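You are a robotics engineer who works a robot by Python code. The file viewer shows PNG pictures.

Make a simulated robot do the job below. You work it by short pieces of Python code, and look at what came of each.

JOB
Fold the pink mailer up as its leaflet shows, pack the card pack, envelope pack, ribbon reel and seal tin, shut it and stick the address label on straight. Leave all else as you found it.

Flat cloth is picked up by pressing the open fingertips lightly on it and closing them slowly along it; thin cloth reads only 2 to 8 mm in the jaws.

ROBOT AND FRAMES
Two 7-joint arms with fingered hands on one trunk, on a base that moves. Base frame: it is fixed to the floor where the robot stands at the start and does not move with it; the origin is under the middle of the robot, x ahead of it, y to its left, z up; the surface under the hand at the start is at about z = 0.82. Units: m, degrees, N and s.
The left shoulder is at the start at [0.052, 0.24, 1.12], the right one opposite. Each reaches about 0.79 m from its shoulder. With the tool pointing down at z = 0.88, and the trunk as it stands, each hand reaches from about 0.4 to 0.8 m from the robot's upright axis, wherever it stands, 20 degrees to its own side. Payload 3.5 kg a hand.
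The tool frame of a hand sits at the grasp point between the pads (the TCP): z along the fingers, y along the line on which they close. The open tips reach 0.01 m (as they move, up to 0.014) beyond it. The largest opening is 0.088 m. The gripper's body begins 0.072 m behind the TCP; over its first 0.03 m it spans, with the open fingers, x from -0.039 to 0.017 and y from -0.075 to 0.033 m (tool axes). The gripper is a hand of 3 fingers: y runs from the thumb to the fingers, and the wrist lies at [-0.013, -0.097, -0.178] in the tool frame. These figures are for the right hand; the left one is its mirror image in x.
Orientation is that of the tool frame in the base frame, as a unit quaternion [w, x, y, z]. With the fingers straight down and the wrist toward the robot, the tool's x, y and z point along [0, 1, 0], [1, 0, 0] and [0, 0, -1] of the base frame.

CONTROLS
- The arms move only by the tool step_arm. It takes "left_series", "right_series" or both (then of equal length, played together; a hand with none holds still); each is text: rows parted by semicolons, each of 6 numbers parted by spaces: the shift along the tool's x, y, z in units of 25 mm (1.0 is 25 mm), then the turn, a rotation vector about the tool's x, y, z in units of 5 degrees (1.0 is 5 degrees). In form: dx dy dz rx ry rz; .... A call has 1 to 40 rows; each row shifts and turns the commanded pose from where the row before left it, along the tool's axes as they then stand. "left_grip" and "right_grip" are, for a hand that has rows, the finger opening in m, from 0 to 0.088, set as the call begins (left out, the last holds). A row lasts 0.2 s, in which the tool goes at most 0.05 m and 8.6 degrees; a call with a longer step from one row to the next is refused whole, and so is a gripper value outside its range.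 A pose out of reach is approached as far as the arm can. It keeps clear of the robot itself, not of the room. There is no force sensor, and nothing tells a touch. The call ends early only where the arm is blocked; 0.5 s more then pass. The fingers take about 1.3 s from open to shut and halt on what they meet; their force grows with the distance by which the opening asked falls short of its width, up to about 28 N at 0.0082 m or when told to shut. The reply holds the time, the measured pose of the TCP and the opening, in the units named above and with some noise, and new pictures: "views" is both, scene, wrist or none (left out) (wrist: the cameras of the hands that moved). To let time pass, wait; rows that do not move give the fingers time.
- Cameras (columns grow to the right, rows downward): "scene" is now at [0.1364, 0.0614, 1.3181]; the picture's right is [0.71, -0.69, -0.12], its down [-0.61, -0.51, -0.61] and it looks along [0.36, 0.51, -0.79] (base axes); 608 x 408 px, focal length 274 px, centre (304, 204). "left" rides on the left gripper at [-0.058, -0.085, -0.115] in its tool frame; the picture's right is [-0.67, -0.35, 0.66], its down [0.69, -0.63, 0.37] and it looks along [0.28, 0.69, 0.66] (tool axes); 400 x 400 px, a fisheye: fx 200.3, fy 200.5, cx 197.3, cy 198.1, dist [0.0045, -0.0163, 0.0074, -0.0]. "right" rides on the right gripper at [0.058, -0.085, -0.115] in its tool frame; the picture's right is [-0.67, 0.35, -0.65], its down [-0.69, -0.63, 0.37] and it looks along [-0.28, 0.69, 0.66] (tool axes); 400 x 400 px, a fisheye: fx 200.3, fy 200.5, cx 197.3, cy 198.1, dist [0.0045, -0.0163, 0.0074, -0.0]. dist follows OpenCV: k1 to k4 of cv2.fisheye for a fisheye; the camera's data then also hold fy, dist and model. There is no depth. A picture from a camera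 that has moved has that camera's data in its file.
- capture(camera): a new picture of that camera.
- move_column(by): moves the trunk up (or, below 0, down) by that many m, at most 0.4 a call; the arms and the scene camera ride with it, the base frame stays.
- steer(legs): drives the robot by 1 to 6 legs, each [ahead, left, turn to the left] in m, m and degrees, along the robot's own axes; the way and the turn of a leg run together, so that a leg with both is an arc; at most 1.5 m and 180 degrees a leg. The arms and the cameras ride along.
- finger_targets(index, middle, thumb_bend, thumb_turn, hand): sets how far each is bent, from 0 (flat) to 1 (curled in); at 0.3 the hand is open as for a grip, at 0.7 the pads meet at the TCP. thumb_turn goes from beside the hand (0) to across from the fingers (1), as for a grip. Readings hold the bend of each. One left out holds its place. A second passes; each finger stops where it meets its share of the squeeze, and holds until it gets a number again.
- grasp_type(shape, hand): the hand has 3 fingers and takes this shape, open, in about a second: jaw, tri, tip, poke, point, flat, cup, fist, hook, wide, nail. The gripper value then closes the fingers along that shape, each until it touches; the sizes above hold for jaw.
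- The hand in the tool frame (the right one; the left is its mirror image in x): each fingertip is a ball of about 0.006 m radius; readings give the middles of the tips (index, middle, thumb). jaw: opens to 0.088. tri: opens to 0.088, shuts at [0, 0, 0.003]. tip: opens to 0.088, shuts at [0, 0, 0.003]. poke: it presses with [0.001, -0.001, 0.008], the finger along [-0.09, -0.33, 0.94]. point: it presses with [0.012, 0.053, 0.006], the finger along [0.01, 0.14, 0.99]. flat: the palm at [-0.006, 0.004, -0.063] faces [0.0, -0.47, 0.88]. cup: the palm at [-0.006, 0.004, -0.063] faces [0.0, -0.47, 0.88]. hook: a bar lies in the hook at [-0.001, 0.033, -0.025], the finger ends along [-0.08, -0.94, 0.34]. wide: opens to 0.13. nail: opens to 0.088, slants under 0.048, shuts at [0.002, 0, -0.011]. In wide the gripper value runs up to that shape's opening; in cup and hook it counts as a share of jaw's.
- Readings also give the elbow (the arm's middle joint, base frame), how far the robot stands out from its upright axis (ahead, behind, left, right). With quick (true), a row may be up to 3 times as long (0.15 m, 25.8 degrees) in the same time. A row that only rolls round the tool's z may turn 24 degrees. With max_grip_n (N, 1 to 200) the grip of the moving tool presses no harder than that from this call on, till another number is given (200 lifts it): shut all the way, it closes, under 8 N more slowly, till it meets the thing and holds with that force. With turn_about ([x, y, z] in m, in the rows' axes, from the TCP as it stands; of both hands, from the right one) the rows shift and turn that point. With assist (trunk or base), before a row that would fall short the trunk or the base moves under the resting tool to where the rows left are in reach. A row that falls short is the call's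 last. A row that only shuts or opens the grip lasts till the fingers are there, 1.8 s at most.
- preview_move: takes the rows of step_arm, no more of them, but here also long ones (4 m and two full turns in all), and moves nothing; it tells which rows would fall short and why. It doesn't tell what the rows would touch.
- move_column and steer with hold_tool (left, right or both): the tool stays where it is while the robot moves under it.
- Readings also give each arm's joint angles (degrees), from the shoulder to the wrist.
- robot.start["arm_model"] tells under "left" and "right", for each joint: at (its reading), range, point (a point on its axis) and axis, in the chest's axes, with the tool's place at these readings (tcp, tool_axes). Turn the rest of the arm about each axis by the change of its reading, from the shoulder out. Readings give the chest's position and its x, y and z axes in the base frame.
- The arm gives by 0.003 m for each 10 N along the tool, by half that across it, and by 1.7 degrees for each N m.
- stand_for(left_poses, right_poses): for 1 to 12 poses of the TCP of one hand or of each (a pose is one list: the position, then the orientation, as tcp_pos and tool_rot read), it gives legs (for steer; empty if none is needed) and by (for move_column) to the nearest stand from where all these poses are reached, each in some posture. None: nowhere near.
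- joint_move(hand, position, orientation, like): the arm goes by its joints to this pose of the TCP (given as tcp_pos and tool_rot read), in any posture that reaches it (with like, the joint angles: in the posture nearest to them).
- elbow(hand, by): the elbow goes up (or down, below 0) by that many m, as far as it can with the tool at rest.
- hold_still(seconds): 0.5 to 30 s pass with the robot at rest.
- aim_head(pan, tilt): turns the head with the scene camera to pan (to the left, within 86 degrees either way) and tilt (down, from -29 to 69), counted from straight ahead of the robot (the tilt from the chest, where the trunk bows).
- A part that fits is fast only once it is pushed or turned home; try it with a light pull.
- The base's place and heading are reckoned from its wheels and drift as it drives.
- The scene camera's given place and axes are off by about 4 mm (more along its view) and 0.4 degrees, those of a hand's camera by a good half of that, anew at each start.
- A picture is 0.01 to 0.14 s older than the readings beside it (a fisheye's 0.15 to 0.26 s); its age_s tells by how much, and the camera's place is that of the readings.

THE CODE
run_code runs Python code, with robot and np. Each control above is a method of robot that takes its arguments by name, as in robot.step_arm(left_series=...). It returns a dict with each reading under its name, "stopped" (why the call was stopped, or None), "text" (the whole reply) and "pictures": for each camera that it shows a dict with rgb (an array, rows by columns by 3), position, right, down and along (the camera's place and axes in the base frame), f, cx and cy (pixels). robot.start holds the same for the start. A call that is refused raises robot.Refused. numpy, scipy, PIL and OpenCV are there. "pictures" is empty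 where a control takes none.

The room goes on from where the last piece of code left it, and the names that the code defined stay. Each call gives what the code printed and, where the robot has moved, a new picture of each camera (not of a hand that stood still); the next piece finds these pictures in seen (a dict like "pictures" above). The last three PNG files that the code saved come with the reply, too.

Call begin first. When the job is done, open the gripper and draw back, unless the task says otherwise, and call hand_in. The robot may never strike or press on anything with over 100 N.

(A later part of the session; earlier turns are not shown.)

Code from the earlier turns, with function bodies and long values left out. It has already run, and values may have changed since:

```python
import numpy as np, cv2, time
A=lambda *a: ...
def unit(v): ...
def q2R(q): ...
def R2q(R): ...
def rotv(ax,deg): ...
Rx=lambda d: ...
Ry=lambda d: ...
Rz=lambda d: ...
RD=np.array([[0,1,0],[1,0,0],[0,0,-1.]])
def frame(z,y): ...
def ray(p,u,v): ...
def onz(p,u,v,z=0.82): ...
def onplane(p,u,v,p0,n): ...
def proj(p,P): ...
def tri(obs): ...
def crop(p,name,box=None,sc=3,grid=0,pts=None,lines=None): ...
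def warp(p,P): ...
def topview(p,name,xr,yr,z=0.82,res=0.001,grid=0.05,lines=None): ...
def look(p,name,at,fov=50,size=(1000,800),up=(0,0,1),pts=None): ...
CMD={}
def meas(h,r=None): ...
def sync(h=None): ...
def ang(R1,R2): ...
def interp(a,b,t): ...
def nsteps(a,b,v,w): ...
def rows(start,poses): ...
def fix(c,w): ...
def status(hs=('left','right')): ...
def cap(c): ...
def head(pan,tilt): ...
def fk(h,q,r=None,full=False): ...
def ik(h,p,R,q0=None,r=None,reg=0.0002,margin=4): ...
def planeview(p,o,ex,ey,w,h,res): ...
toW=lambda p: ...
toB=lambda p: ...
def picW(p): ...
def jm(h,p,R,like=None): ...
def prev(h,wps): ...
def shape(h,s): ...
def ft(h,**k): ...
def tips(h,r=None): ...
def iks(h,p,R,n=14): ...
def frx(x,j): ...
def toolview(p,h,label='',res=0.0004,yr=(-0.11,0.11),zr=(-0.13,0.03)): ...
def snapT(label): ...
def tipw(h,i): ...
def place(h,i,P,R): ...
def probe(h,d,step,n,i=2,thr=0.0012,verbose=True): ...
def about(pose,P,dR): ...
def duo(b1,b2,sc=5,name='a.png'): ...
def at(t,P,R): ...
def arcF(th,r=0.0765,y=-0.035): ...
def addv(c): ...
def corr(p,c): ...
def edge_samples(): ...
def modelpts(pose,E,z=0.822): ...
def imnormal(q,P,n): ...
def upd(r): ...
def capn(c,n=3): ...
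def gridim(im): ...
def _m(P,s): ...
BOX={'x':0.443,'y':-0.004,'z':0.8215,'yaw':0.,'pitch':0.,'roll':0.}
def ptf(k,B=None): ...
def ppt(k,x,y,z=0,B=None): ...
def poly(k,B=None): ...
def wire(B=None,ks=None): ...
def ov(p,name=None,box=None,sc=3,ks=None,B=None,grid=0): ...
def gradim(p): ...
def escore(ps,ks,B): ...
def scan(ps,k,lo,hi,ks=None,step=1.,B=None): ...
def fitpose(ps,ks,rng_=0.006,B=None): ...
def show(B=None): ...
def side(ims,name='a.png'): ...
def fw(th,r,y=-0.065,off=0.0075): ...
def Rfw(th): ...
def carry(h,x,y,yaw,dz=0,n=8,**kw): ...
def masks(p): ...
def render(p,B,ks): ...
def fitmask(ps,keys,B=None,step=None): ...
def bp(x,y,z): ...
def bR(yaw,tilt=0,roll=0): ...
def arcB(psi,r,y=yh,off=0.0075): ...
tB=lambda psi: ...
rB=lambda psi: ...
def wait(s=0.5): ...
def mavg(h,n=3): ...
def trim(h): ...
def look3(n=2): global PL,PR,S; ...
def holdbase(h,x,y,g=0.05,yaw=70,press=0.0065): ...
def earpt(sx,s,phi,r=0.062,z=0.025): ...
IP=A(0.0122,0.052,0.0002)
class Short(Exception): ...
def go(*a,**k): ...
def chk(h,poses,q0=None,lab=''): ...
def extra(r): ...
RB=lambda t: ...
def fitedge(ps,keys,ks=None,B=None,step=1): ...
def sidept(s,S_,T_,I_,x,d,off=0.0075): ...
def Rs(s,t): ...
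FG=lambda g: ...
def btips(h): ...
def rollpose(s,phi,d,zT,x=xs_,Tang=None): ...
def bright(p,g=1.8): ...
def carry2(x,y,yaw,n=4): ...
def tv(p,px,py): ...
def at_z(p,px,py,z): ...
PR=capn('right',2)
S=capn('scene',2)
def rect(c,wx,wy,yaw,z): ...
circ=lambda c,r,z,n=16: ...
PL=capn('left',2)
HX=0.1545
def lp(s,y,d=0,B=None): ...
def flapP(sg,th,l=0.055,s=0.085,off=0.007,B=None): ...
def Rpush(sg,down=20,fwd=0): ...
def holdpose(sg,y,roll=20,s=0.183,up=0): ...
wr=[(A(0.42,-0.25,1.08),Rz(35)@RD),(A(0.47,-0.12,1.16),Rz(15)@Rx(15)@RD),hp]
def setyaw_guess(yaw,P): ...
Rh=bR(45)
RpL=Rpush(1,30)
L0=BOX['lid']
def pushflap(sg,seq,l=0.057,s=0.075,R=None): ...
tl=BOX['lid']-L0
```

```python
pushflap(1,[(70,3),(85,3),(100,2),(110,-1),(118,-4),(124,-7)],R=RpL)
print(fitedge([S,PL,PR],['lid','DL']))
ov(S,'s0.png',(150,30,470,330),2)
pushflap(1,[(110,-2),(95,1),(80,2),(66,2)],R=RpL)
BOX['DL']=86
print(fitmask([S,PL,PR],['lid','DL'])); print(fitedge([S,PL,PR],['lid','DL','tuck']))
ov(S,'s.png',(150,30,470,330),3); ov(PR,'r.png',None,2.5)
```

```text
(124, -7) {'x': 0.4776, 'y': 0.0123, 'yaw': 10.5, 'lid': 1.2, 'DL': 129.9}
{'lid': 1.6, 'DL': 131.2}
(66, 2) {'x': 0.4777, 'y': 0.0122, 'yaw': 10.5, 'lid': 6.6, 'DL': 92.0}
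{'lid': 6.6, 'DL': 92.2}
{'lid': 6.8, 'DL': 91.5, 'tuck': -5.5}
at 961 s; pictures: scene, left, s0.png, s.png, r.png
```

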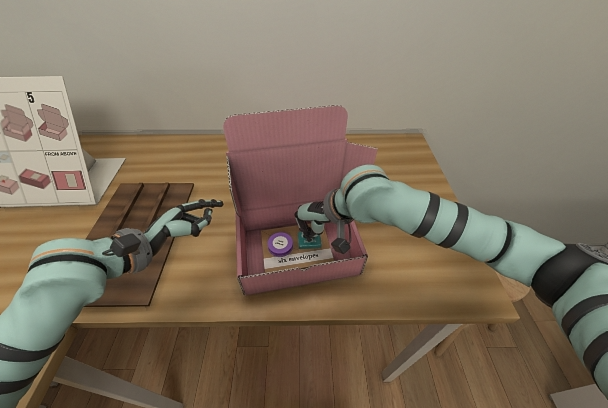

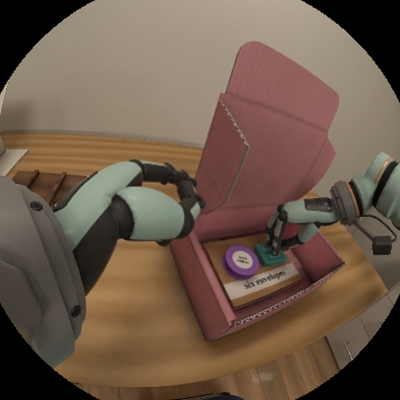

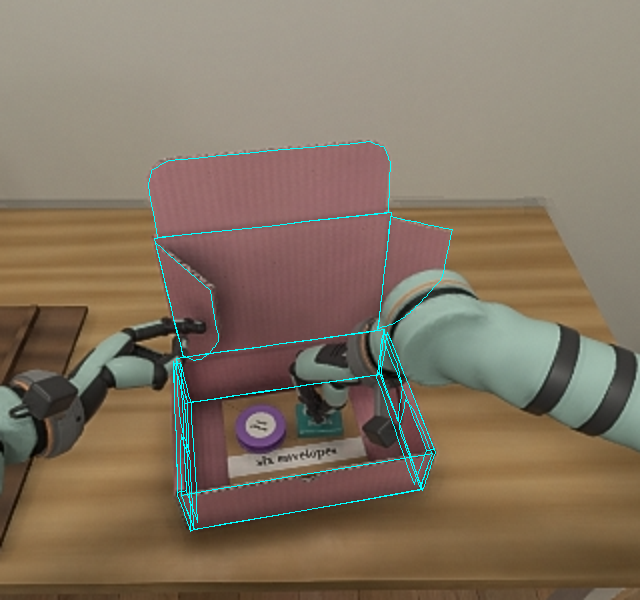

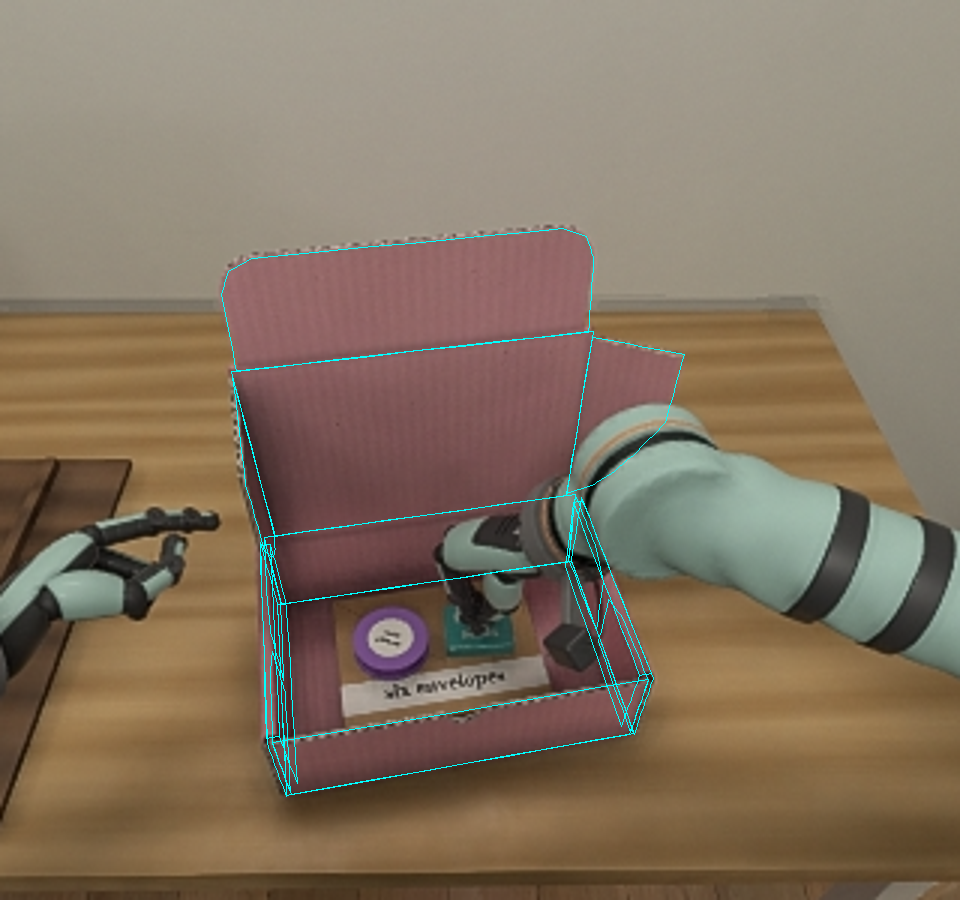

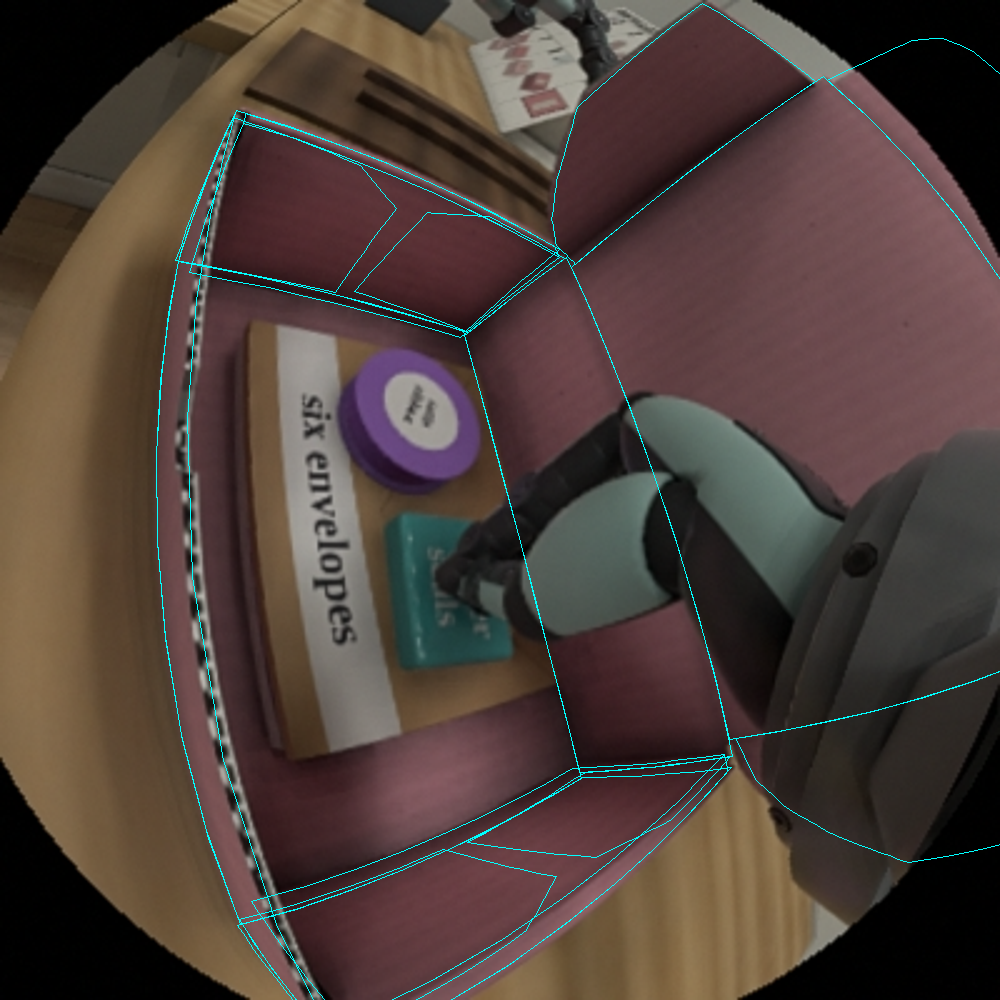

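```python
p,R=CMD['left']
go(left=(p+A(-0.02,0.05,0.02),R),v=0.02,quiet=True)
go(right=[(A(0.489,-0.013,0.88),Rh),(bp(-0.02,-0.033,0.12),Rh),(bp(-0.04,-0.20,0.15),Rh)],v=0.02)
shape('right','point'); shape('left','jaw')
RhL=bR(-10)
wl=[(bp(-0.08,0.19,0.17),bR(-25)),(bp(-0.06,0.05,0.14),RhL),(A(0.474,0.051,0.92),RhL),(A(0.478,0.051,0.88),RhL)]
print(prev('left',wl))
go(left=(None,None),lg=0.0,hold=3,quiet=True)
go(left=wl,v=0.025)
trim('left')
RpR=Rpush(-1,30)
BOX['tuck']=-4
wr=[at(IP,flapP(-1,0,l=0.13,s=0.075,off=0.025),RpR),at(IP,flapP(-1,0,l=0.057,s=0.075,off=0.018),RpR)]
print(prev('right',wr))
look3()
print(tips('left'))
topview(PL,'t.png',(0.38,0.58),(-0.12,0.14),z=0.857,res=0.0003,grid=0.02)
```

```text
r p [ 0.4727 -0.1926  0.9698] err_mm [-2.2 -0.9 -1.7] dang 0.5 w 0.0 j [53.8, 71.0, -36.1, 115.8, 107.8, -74.6, 17.7] t 965.7
left hand would fall short: row 1, 2 (row 1: joint 4 at its end (1 is at the shoulder); short by 0.027 m and 32.0 degrees; another posture of the arm reaches the last pose; with assist the robot looks for a place from which the rows are in reach)
False
l p [0.3913 0.1921 0.9863] err_mm [-86.7 141.1 106.3] dang 30.0 w 0.0 j [18.0, 58.5, 0.1, 144.1, 85.8, -89.7, 89.1] t 974.8
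NOTE ['left hand out of reach, approached as far as the arm can: row 6 (row 6: joint 4 at its end (1 is at the shoulder); short by 0.006 m and 6.0 degrees)']
Traceback (most recent call last):
  File "code130", line 9, in <module>
    go(left=wl,v=0.025)
    ~~^^^^^^^^^^^^^^^^^
  File "code65", line 11, in go
    sync(h); raise Short(h)
             ^^^^^^^^^^^^^^
Short: left
at 975 s; pictures: scene, right, left
```

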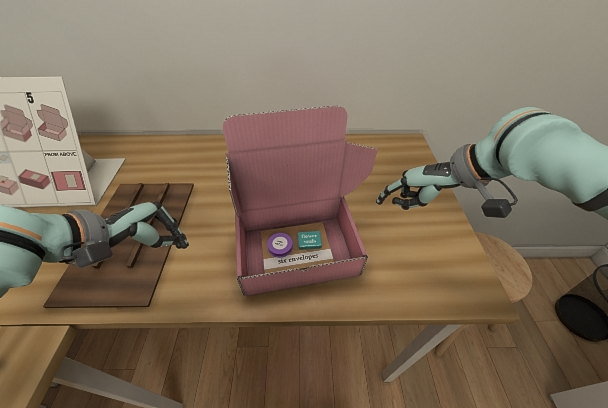

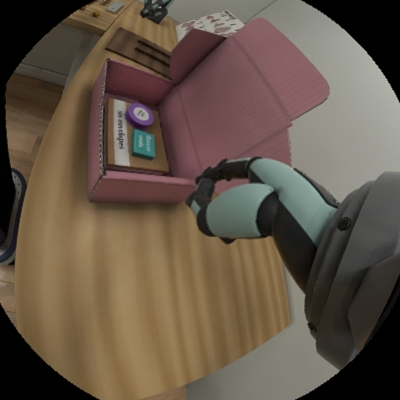

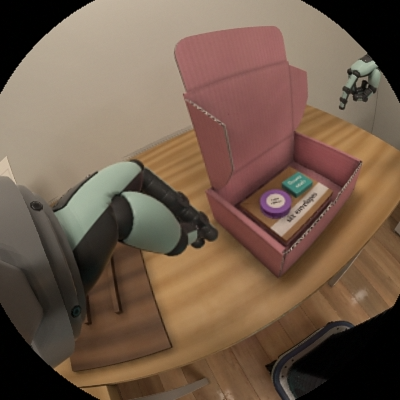

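```python
RhL=bR(-15)
wl=[(bp(-0.05,0.12,0.12),Rz(-30)@Rx(-15)@RD),(bp(-0.03,0.05,0.115),RhL),(A(0.476,0.051,0.91),RhL),(A(0.478,0.051,0.88),RhL)]
if prev('left',wl):
    go(left=wl,v=0.025)
    trim('left')
    RpR=Rpush(-1,30)
    BOX['tuck']=-4
    wr=[at(IP,flapP(-1,0,l=0.13,s=0.075,off=0.025),RpR),at(IP,flapP(-1,0,l=0.057,s=0.075,off=0.018),RpR)]
    print(prev('right',wr))
    look3()
    print(tips('left'))
    topview(PL,'t.png',(0.38,0.58),(-0.12,0.14),z=0.857,res=0.0003,grid=0.02)
```

```text
every row is in reach
l p [0.4776 0.0521 0.88  ] err_mm [-0.4  1.1  0. ] dang 0.4 w 0.0 j [57.4, 33.3, -53.0, 115.4, 65.4, -117.1, 108.3] t 978.6
trim left [-0.4  1.1  0. ] 0.42
every row is in reach
True
[[0.4739 0.0443 0.879 ]
 [0.4787 0.0584 0.8784]
 [0.4843 0.0502 0.8824]]
at 979 s; pictures: scene, left, t.png
```

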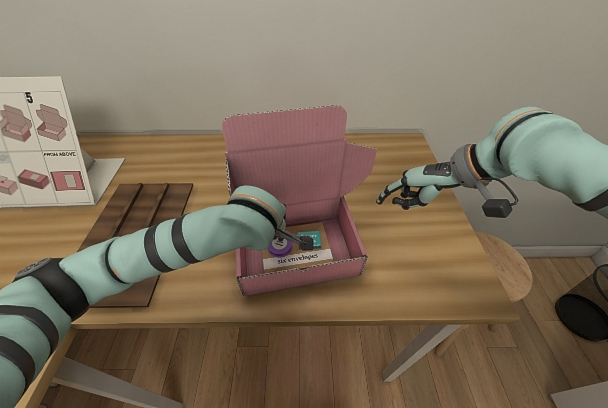

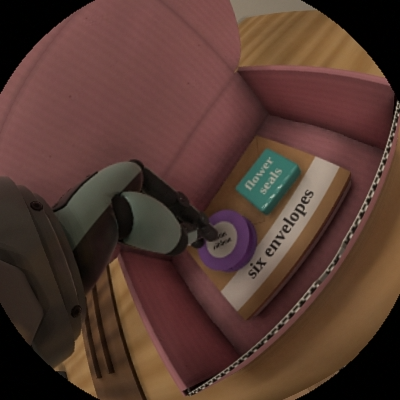

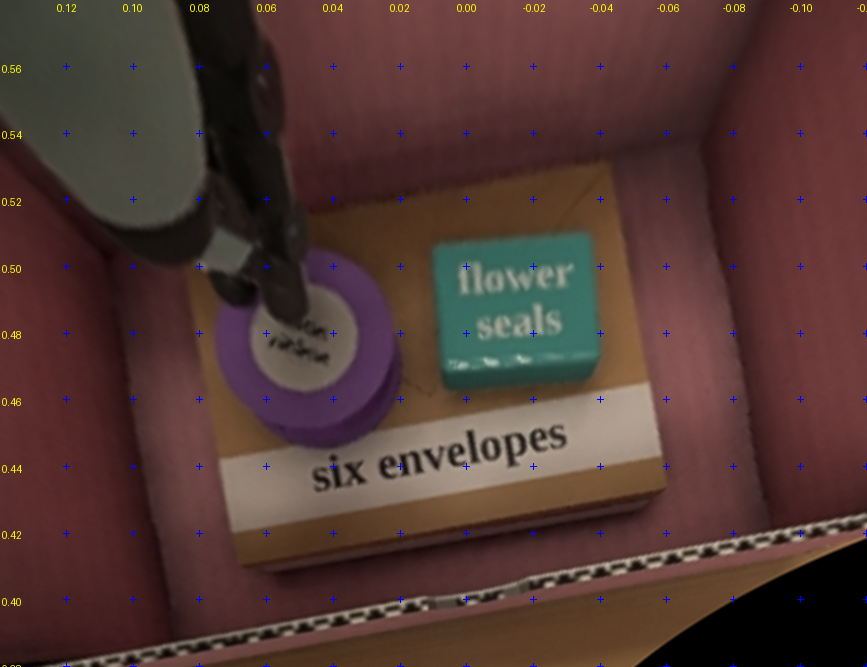

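```python
go(left=(A(0.479,0.049,0.876),RhL),lg=0.014,hold=5); print(tips('left'))
for z in (0.868,0.865,0.862,0.859):
    go(left=(A(0.479,0.049,z),RhL),v=0.003,hold=1); print(tips('left')[:,2])
go(right=wr,v=0.02,w=6)
trim('right')
look3()
print(fitedge([S,PL,PR],['x','y','yaw','lid','DR','DL']))
ov(S,'s.png',(150,30,470,330),3); ov(PR,'r.png',None,2.5)
```

```text
l p [0.4801 0.0483 0.8761] err_mm [ 1.1 -0.7  0.1] dang 0.4 w 0.0126 j [57.2, 32.9, -53.2, 114.8, 64.3, -115.9, 107.7] t 980.3
[[0.4931 0.0424 0.8732]
 [0.494  0.056  0.8728]
 [0.466  0.0505 0.8722]]
l p [0.4796 0.0486 0.8688] err_mm [ 0.6 -0.4  0.8] dang 0.5 w 0.0127 j [56.4, 32.8, -53.8, 114.1, 62.6, -114.3, 106.9] t 981.3
[0.8659 0.8655 0.8649]
l p [0.4783 0.049  0.8672] err_mm [-0.7 -0.   2.2] dang 0.4 w 0.013 j [56.4, 32.8, -53.8, 113.8, 62.3, -114.0, 106.6] t 981.9
[0.8643 0.8639 0.8634]
l p [0.4791 0.0485 0.8663] err_mm [ 0.1 -0.5  4.3] dang 0.5 w 0.0151 j [56.2, 32.8, -53.9, 113.8, 61.9, -113.6, 106.3] t 982.8
[0.8637 0.8638 0.864 ]
l p [0.4798 0.0483 0.8678] err_mm [ 0.8 -0.7  8.8] dang 0.8 w 0.014 j [56.1, 32.8, -53.8, 113.6, 61.4, -113.2, 106.1] t 983.9
[0.8643 0.8643 0.8654]
r p [ 0.5551 -0.1483  0.9608] err_mm [-0.8  1.2 -0.8] dang 0.6 w 0.0806 j [44.7, 58.6, -34.6, 93.8, 120.1, -43.4, 36.5] t 988.7
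trim right [-0.8  1.2 -0.8] 0.61
{'x': 0.4777, 'y': 0.013, 'yaw': 10.8, 'lid': 6.9, 'DR': 0.9, 'DL': 90.9}
at 989 s; pictures: scene, right, left, s.png, r.png
```

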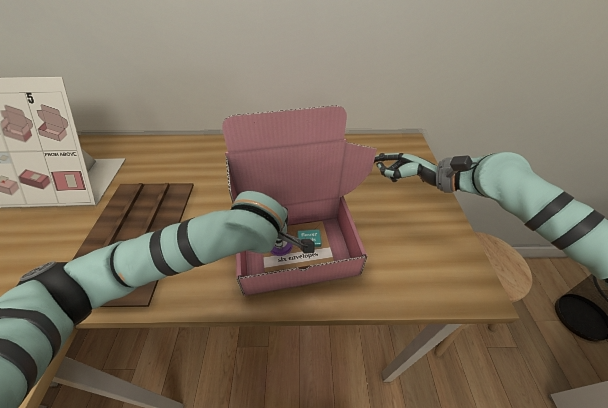

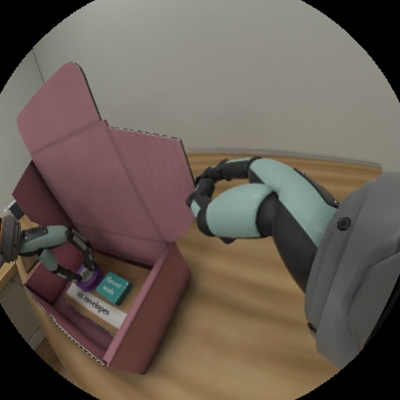

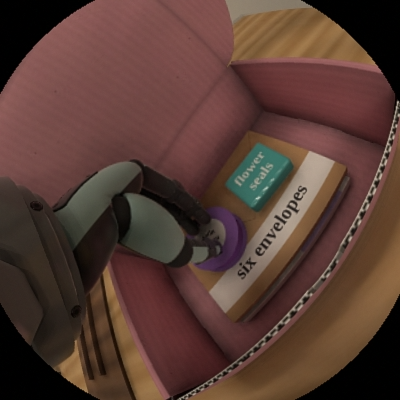

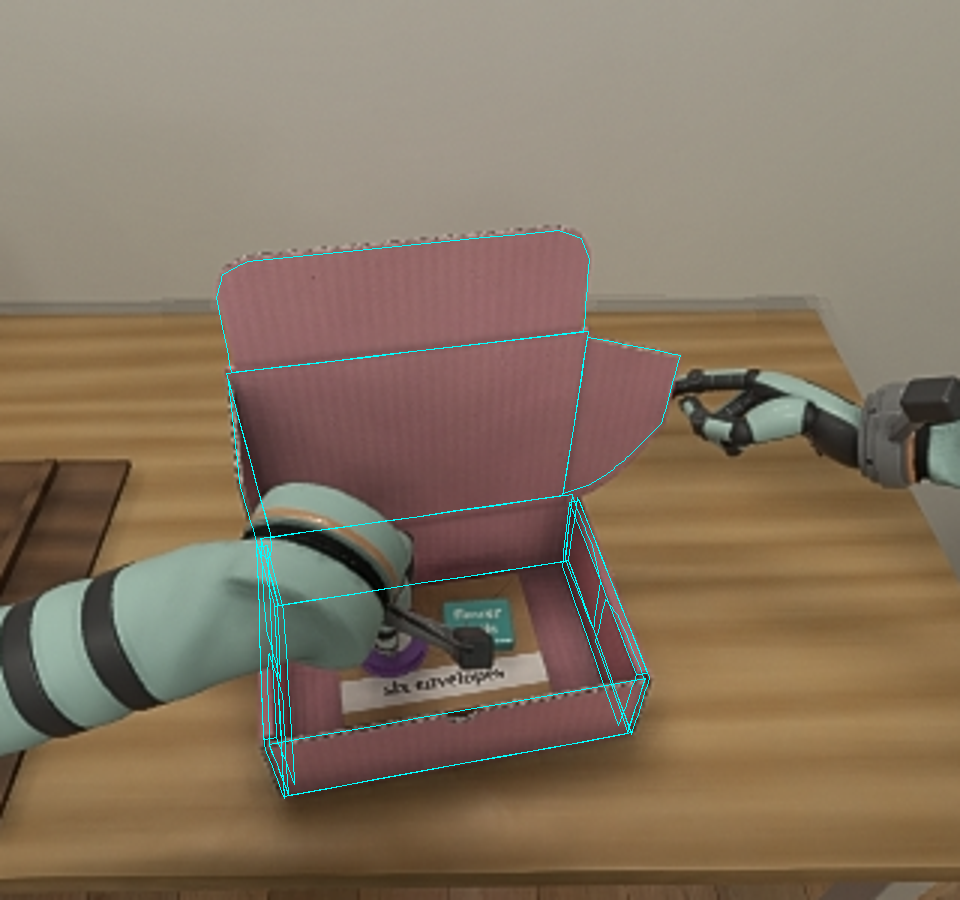

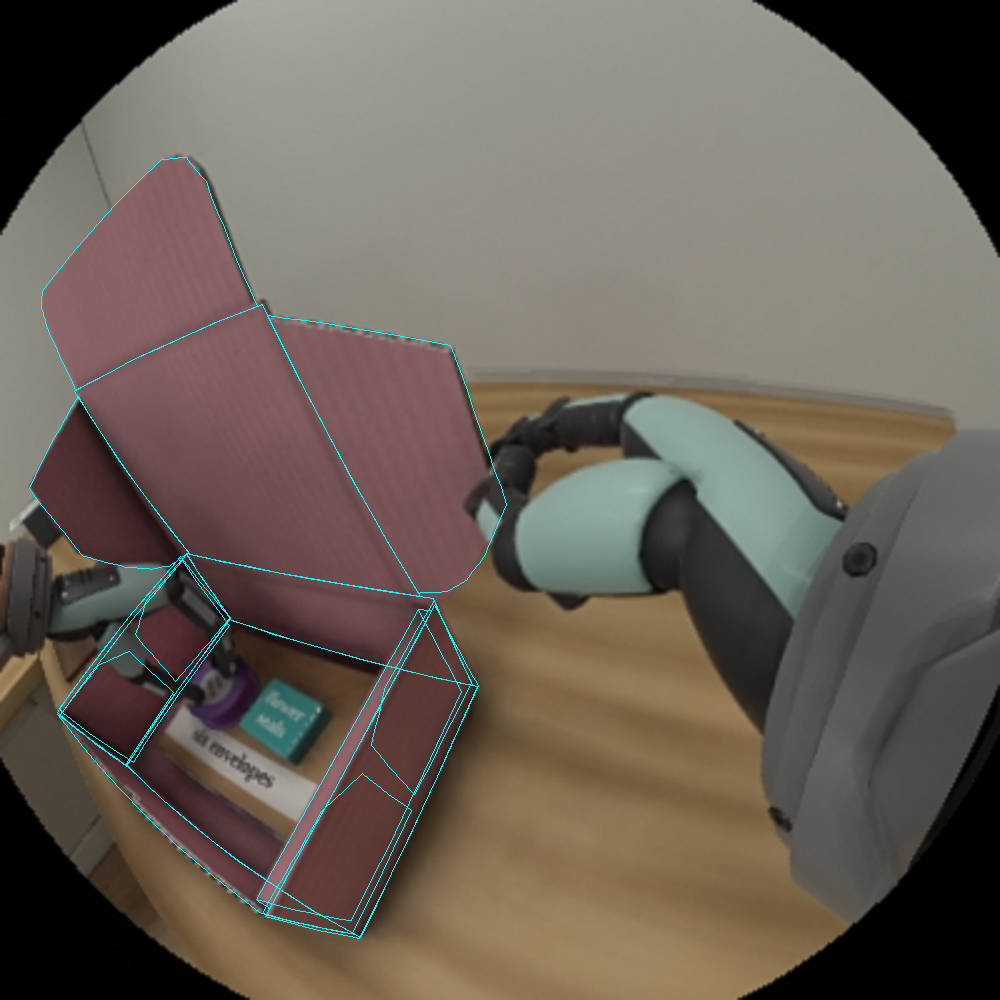

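```python
go(left=(A(0.479,0.049,0.861),RhL),v=0.003)
pushflap(-1,[(0,3),(10,7),(20,13),(28,17),(38,21)],R=RpR)
tl=BOX['lid']-L0
pushflap(-1,[(48,tl),(58,tl-1)],R=RpR)
ov(S,'s.png',(150,30,470,330),3); ov(PR,'r.png',None,2.5)
```

```text
l p [0.4801 0.0482 0.868 ] err_mm [ 1.1 -0.8  7. ] dang 0.5 w 0.0142 j [56.3, 32.7, -53.7, 113.5, 62.2, -113.7, 106.3] t 989.7
(38, 21) {'x': 0.4764, 'y': 0.0128, 'yaw': 10.2, 'lid': 24.5, 'DR': 33.6}
(58, 19.893601374079466) {'x': 0.4762, 'y': 0.0135, 'yaw': 10.2, 'lid': 24.4, 'DR': 50.3}
at 994 s; pictures: scene, right, s.png, r.png
```

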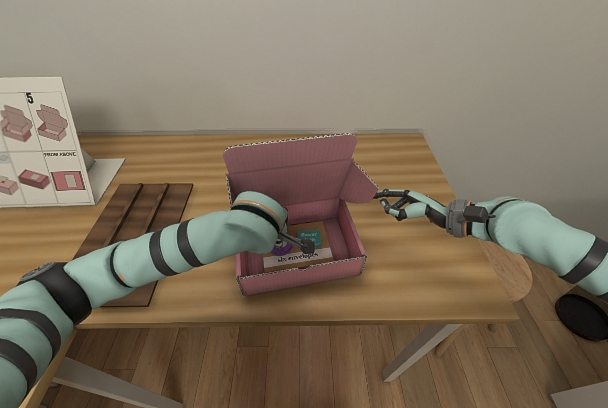

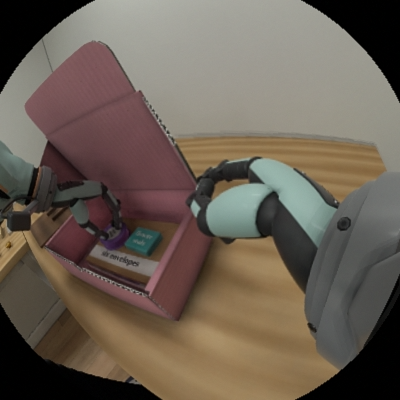

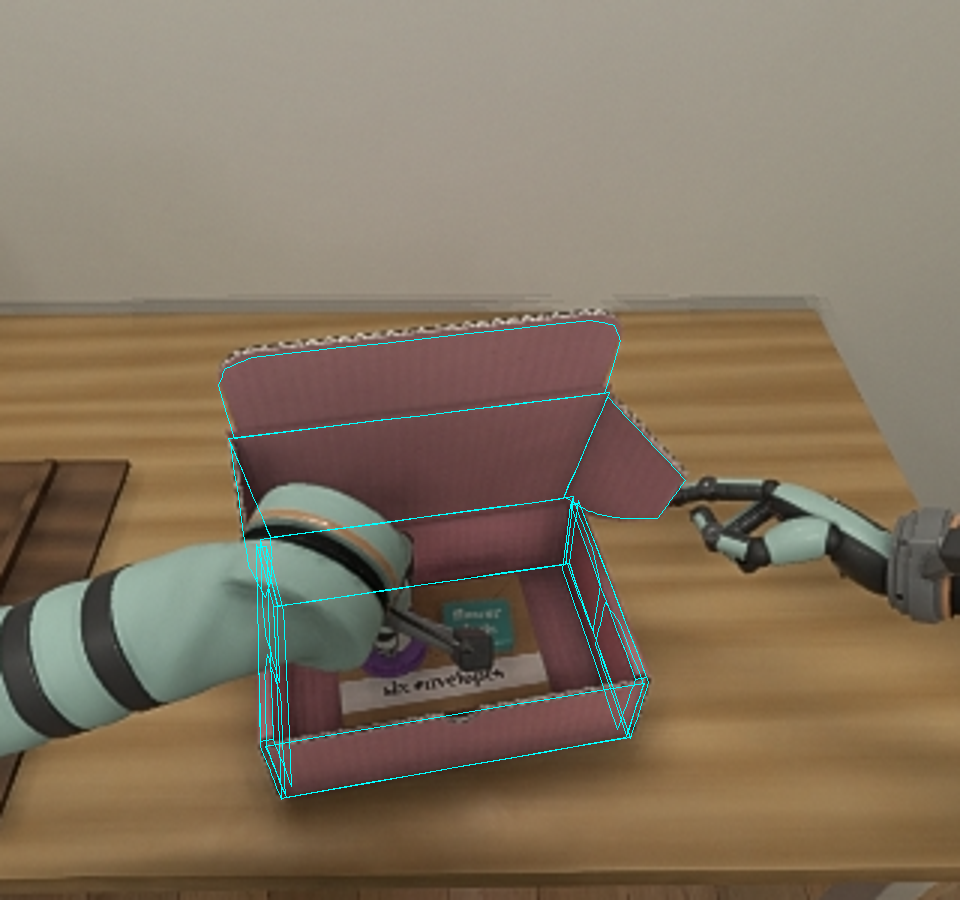

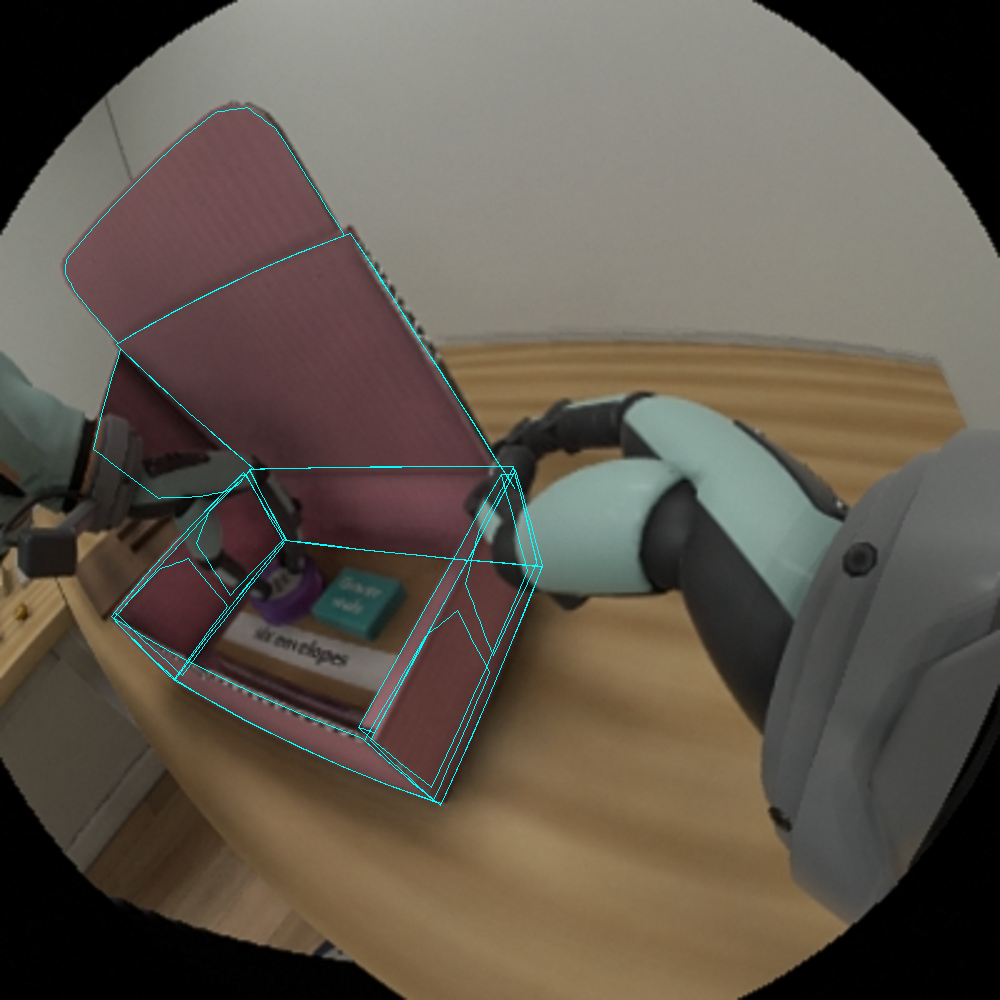

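```python
pushflap(-1,[(68,17),(78,13),(88,9)],R=RpR)
tl=BOX['lid']-L0
pushflap(-1,[(98,tl-4),(108,tl-9)],R=RpR)
print(fitedge([S,PL,PR],['lid','DR']))
ov(S,'s.png',(150,30,470,330),3); ov(PL,'l.png',None,2.5)
```

```text
(88, 9) {'x': 0.4767, 'y': 0.0133, 'yaw': 10.4, 'lid': 13.1, 'DR': 86.1}
(108, 0.44611031921234456) {'x': 0.4761, 'y': 0.0127, 'yaw': 10.3, 'lid': 5.4, 'DR': 109.0}
{'lid': 5.4, 'DR': 107.5}
at 998 s; pictures: scene, right, s.png, l.png
```

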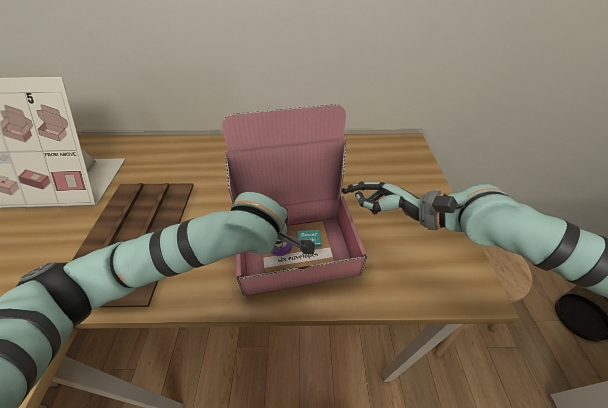

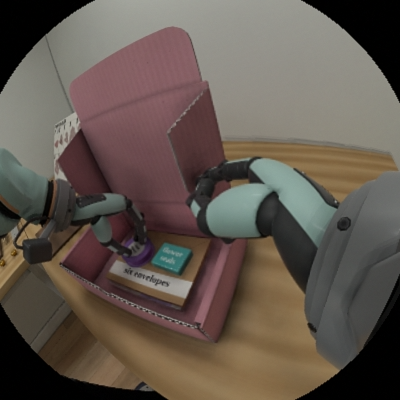

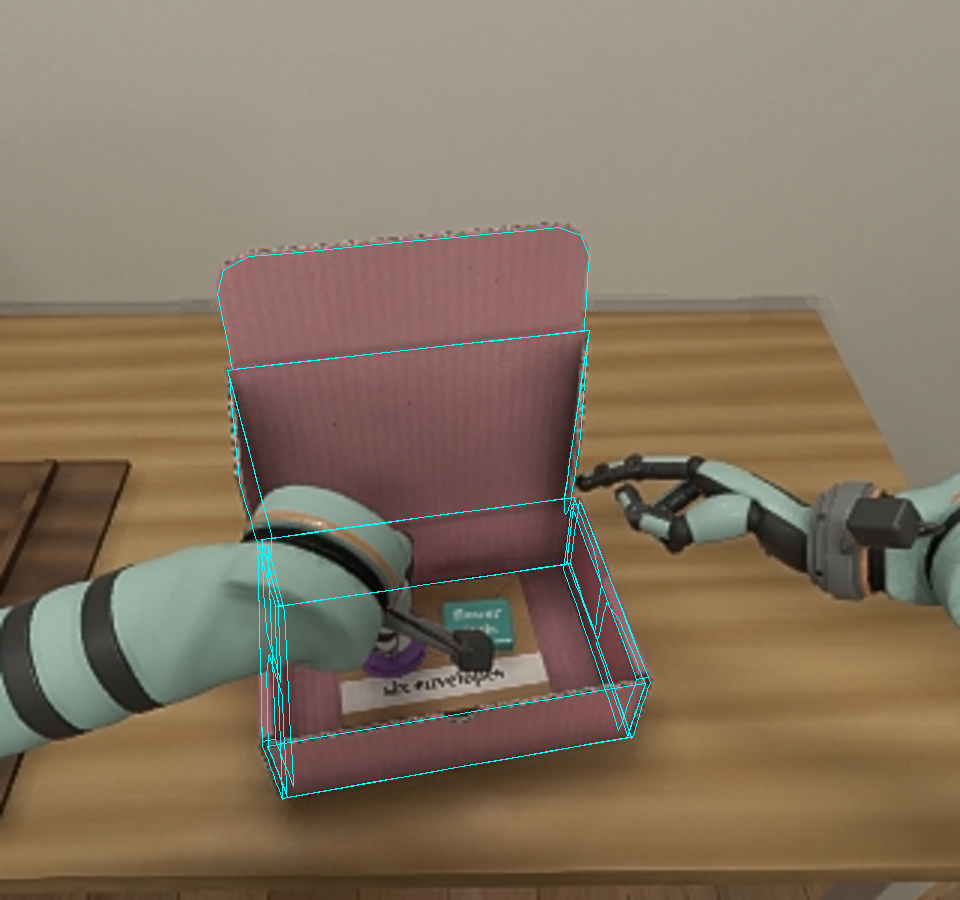

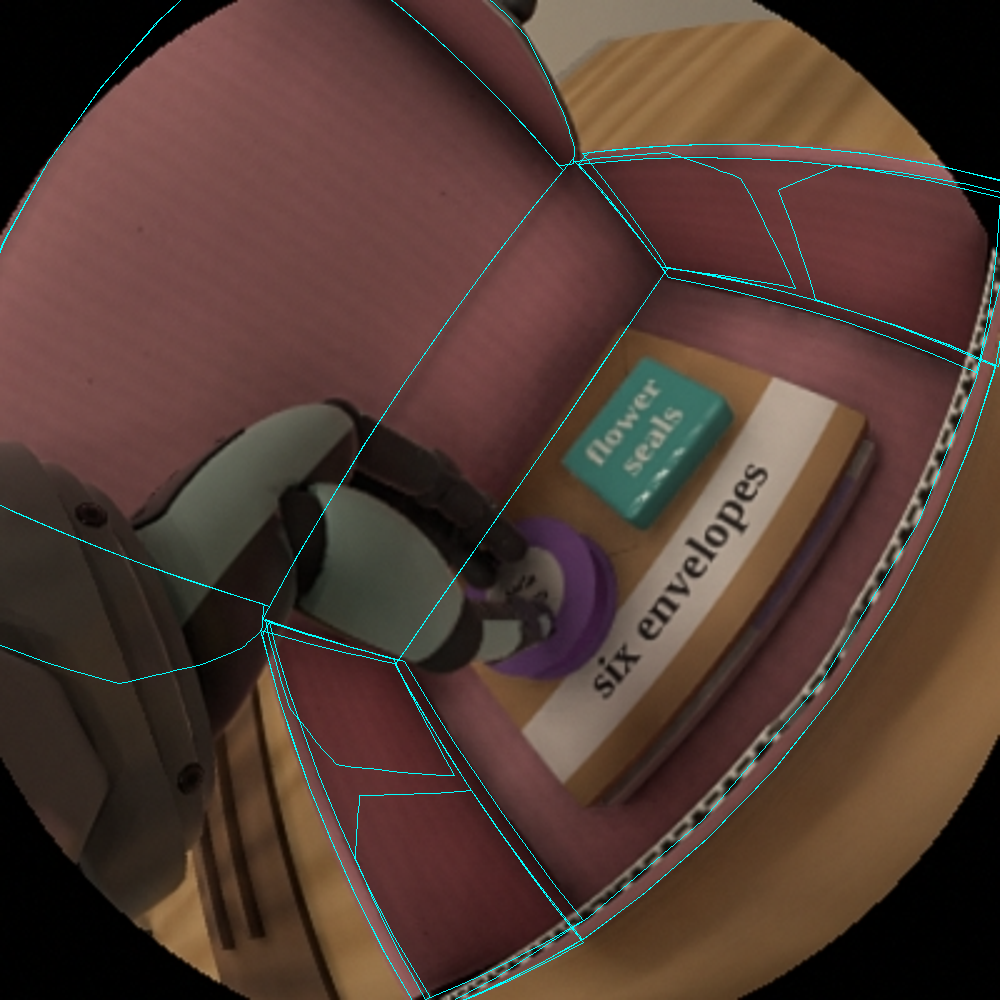

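```python
pushflap(-1,[(116,-2),(125,-5)],R=RpR)
print(fitedge([S,PL,PR],['lid','DR']))
pushflap(-1,[(110,-1),(95,2),(80,3),(66,3)],R=RpR)
BOX['DR']=86
print(fitmask([S,PL,PR],['lid','DR'])); print(fitedge([S,PL,PR],['lid','DR','tuck']))
ov(S,'s.png',(150,30,470,330),3); ov(PR,'r.png',None,2.5)
```

```text
(125, -5) {'x': 0.4763, 'y': 0.0133, 'yaw': 10.3, 'lid': 2.1, 'DR': 125.6}
{'lid': 2.2, 'DR': 128.6}
(66, 3) {'x': 0.4768, 'y': 0.0125, 'yaw': 10.2, 'lid': 7.1, 'DR': 88.2}
{'lid': 7.1, 'DR': 88.1}
{'lid': 7.6, 'DR': 84.9, 'tuck': -6.1}
at 1002 s; pictures: scene, right, s.png, r.png
```

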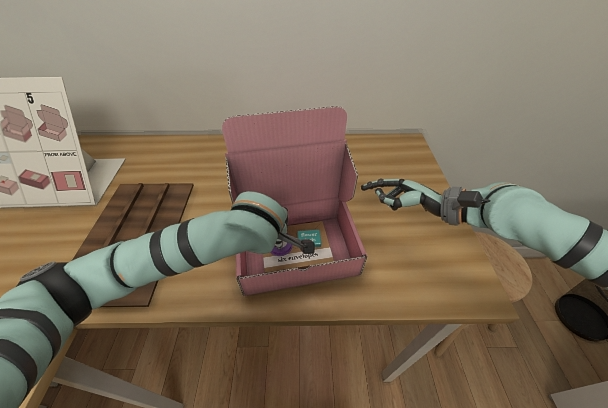

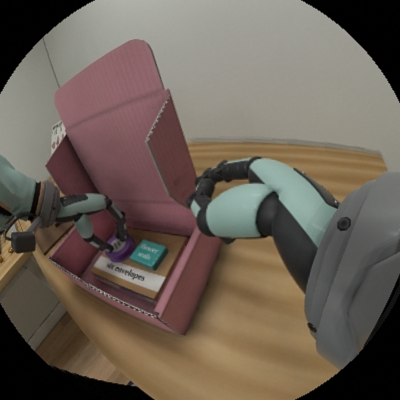

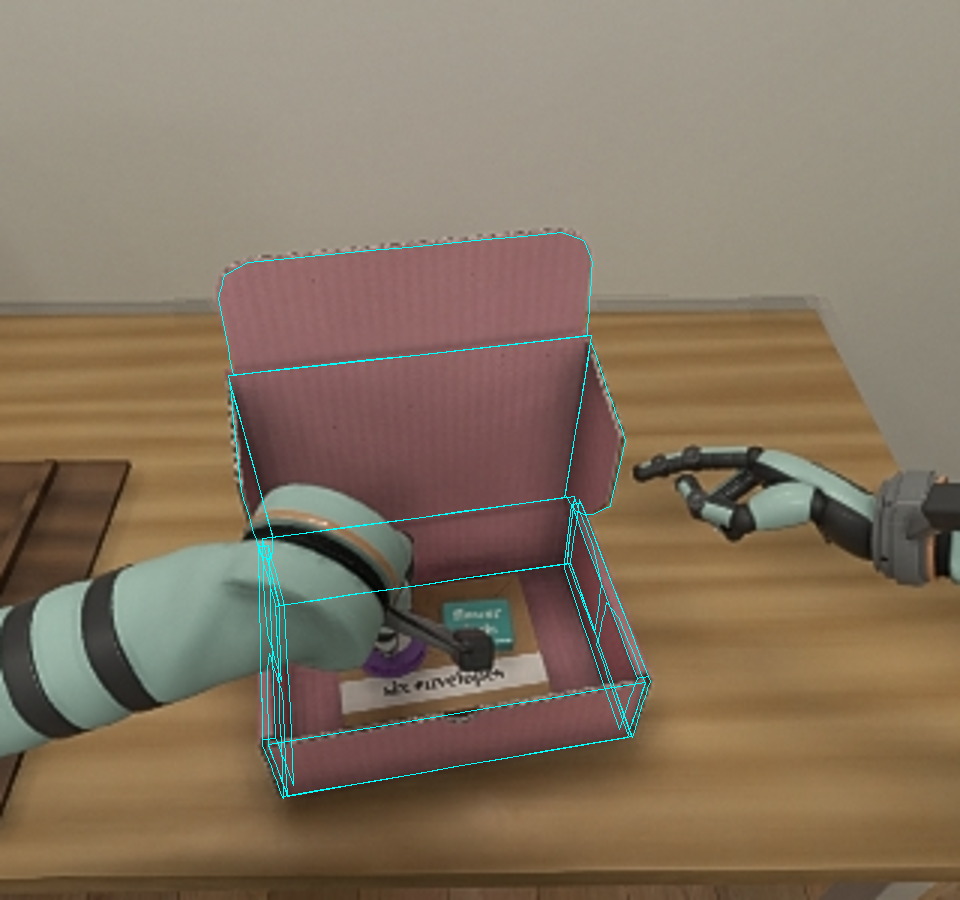

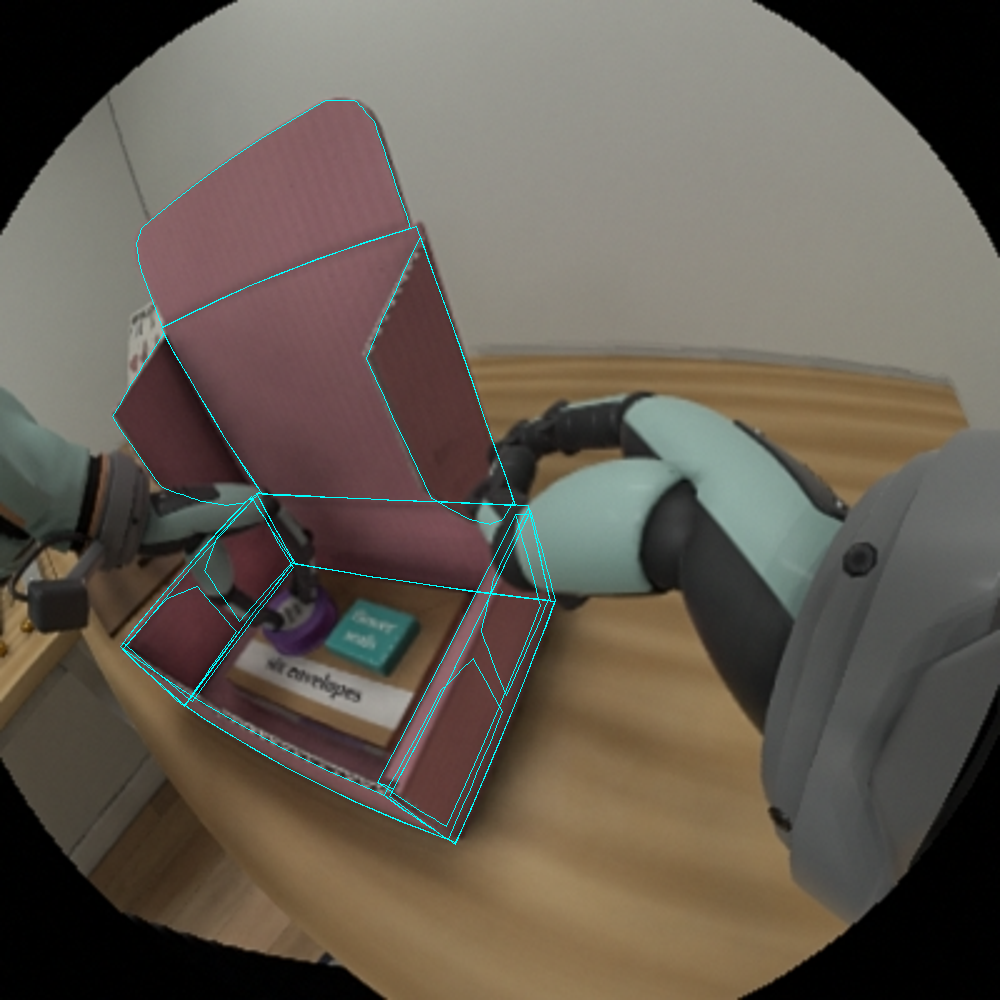

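```python
pushflap(-1,[(85,3),(100,2),(116,-2),(128,-6)],R=RpR)
pushflap(-1,[(110,-1),(95,2),(80,3),(66,3)],R=RpR)
BOX['DR']=88
print(fitmask([S,PL,PR],['lid','DR'])); print(fitedge([S,PL,PR],['lid','DR','tuck']))
def tuckpose(th,lid,lead,l=0.05,y=-0.06,rho=45,dt=0):
    B=dict(BOX); B.update(lid=lid,tuck=th)
    Pp=ppt('tuck',HX+0.154+l+dt,y,0,B)
    psi=B['B']+lid-90+th+lead
    R=Rz(BOX['yaw'])@Ry(-psi)@Rx(rho)@RD
    return at(A(0,0,0.003),Pp,R)
lid0=BOX['lid']; t0=BOX['tuck']
def lidof(th): return lid0-0.8*np.degrees(np.arcsin(0.05*(np.sin(np.radians(th))-np.sin(np.radians(t0)))/0.154))
p,R=CMD['right']
pre=tuckpose(t0,lid0,0,dt=0.04)
w0=[(p+A(0.0,-0.06,0.03),R),(pre[0]+A(-0.02,-0.10,0.0),pre[1]),pre]
seq=[(t0,0),(5,15),(15,20),(30,15),(45,10),(60,5),(80,-3),(100,-10)]
w1=[tuckpose(t,lidof(t),ld) for t,ld in seq]
print(prev('right',w0+w1))
chk('right',w0+w1)
print([np.round(w[0],3) for w in w1])
```

```text
(128, -6) {'x': 0.4769, 'y': 0.0134, 'yaw': 10.2, 'lid': 2.8, 'DR': 132.8}
(66, 3) {'x': 0.4774, 'y': 0.0125, 'yaw': 10.3, 'lid': 7.5, 'DR': 93.6}
{'lid': 7.5, 'DR': 93.8}
{'lid': 7.4, 'DR': 90.1, 'tuck': -7.1}
every row is in reach
True
 [ 32.  72. -26. 109. 126. -41.  37.] err 0.0000 wrist [ 0.42 -0.37  1.07]
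 [ 77.  67. -41.  97. 120. -70.  72.] err 0.0000 wrist [ 0.49 -0.28  1.26]
 [ 87.  54. -51.  91. 109. -66.  81.] err 0.0000 wrist [ 0.51 -0.18  1.26]
 [ 83.  54. -52.  94. 104. -62.  81.] err 0.0000 wrist [ 0.5  -0.18  1.23]
 [ 71.  56. -46. 107.  72. -44.  80.] err 0.0000 wrist [ 0.46 -0.19  1.18]
 [ 62.  52. -40. 110.  54. -37.  78.] err 0.0000 wrist [ 0.45 -0.19  1.15]
 [ 57.  50. -38. 111.  45. -32.  76.] err 0.0000 wrist [ 0.44 -0.19  1.13]
 [ 52.  47. -35. 111.  36. -27.  72.] err 0.0000 wrist [ 0.44 -0.19  1.1 ]
 [ 47.  43. -32. 110.  27. -19.  66.] err 0.0000 wrist [ 0.44 -0.19  1.07]
 [ 41.  38. -30. 107.  17.  -6.  56.] err 0.0000 wrist [ 0.44 -0.19  1.03]
 [ 36.  32. -28. 101.   6.  14.  43.] err 0.0000 wrist [ 0.45 -0.19  0.98]
[array([ 0.567, -0.034,  1.102]), array([ 0.567, -0.034,  1.102]), array([ 0.567, -0.034,  1.101]), array([ 0.567, -0.034,  1.097]), array([ 0.566, -0.034,  1.09 ]), array([ 0.565, -0.035,  1.082]), array([ 0.561, -0.035,  1.067]), array([ 0.557, -0.036,  1.05 ])]
at 1008 s; pictures: scene
```

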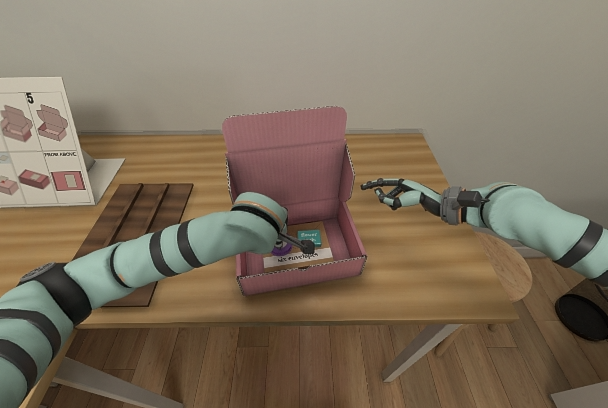

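```python
go(right=w0[0],v=0.02,quiet=True)
shape('right','jaw')
go(right=w0[1:],rg=0.035,v=0.025,w=6)
trim('right')
look3(1)
print(fitedge([S,PL,PR],['lid','tuck']))
ov(PR,'r.png',None,2.5)
lid0=BOX['lid']; t0=BOX['tuck']
go(right=tuckpose(t0,lid0,0),v=0.01)
go(right=(None,None),rg=0.0,hold=5)
print(tips('right'))
look3(1)
ov(PR,'r2.png',None,2.5)
```

```text
r p [ 0.5686 -0.0332  1.1408] err_mm [-1.   0.7 -1.2] dang 0.1 w 0.0363 j [87.0, 55.4, -50.5, 93.0, 109.2, -65.6, 81.6] t 1013.5
trim right [-1.   0.7 -1.2] 0.15
{'lid': 7.3, 'tuck': -7.2}
r p [ 0.5671 -0.0367  1.1016] err_mm [-0.  -2.4 -0.5] dang 0.3 w 0.0363 j [82.1, 55.3, -51.2, 95.6, 104.4, -61.6, 80.8] t 1015.5
r p [ 0.5672 -0.0363  1.1015] err_mm [ 0.1 -1.9 -0.6] dang 0.3 w 0.0 j [82.1, 55.3, -51.2, 95.7, 104.2, -61.5, 80.9] t 1018.6
[[ 0.5692 -0.031   1.1033]
 [ 0.5707 -0.0391  1.0942]
 [ 0.5601 -0.0361  1.1003]]
at 1019 s; pictures: scene, right, r.png, r2.png
```

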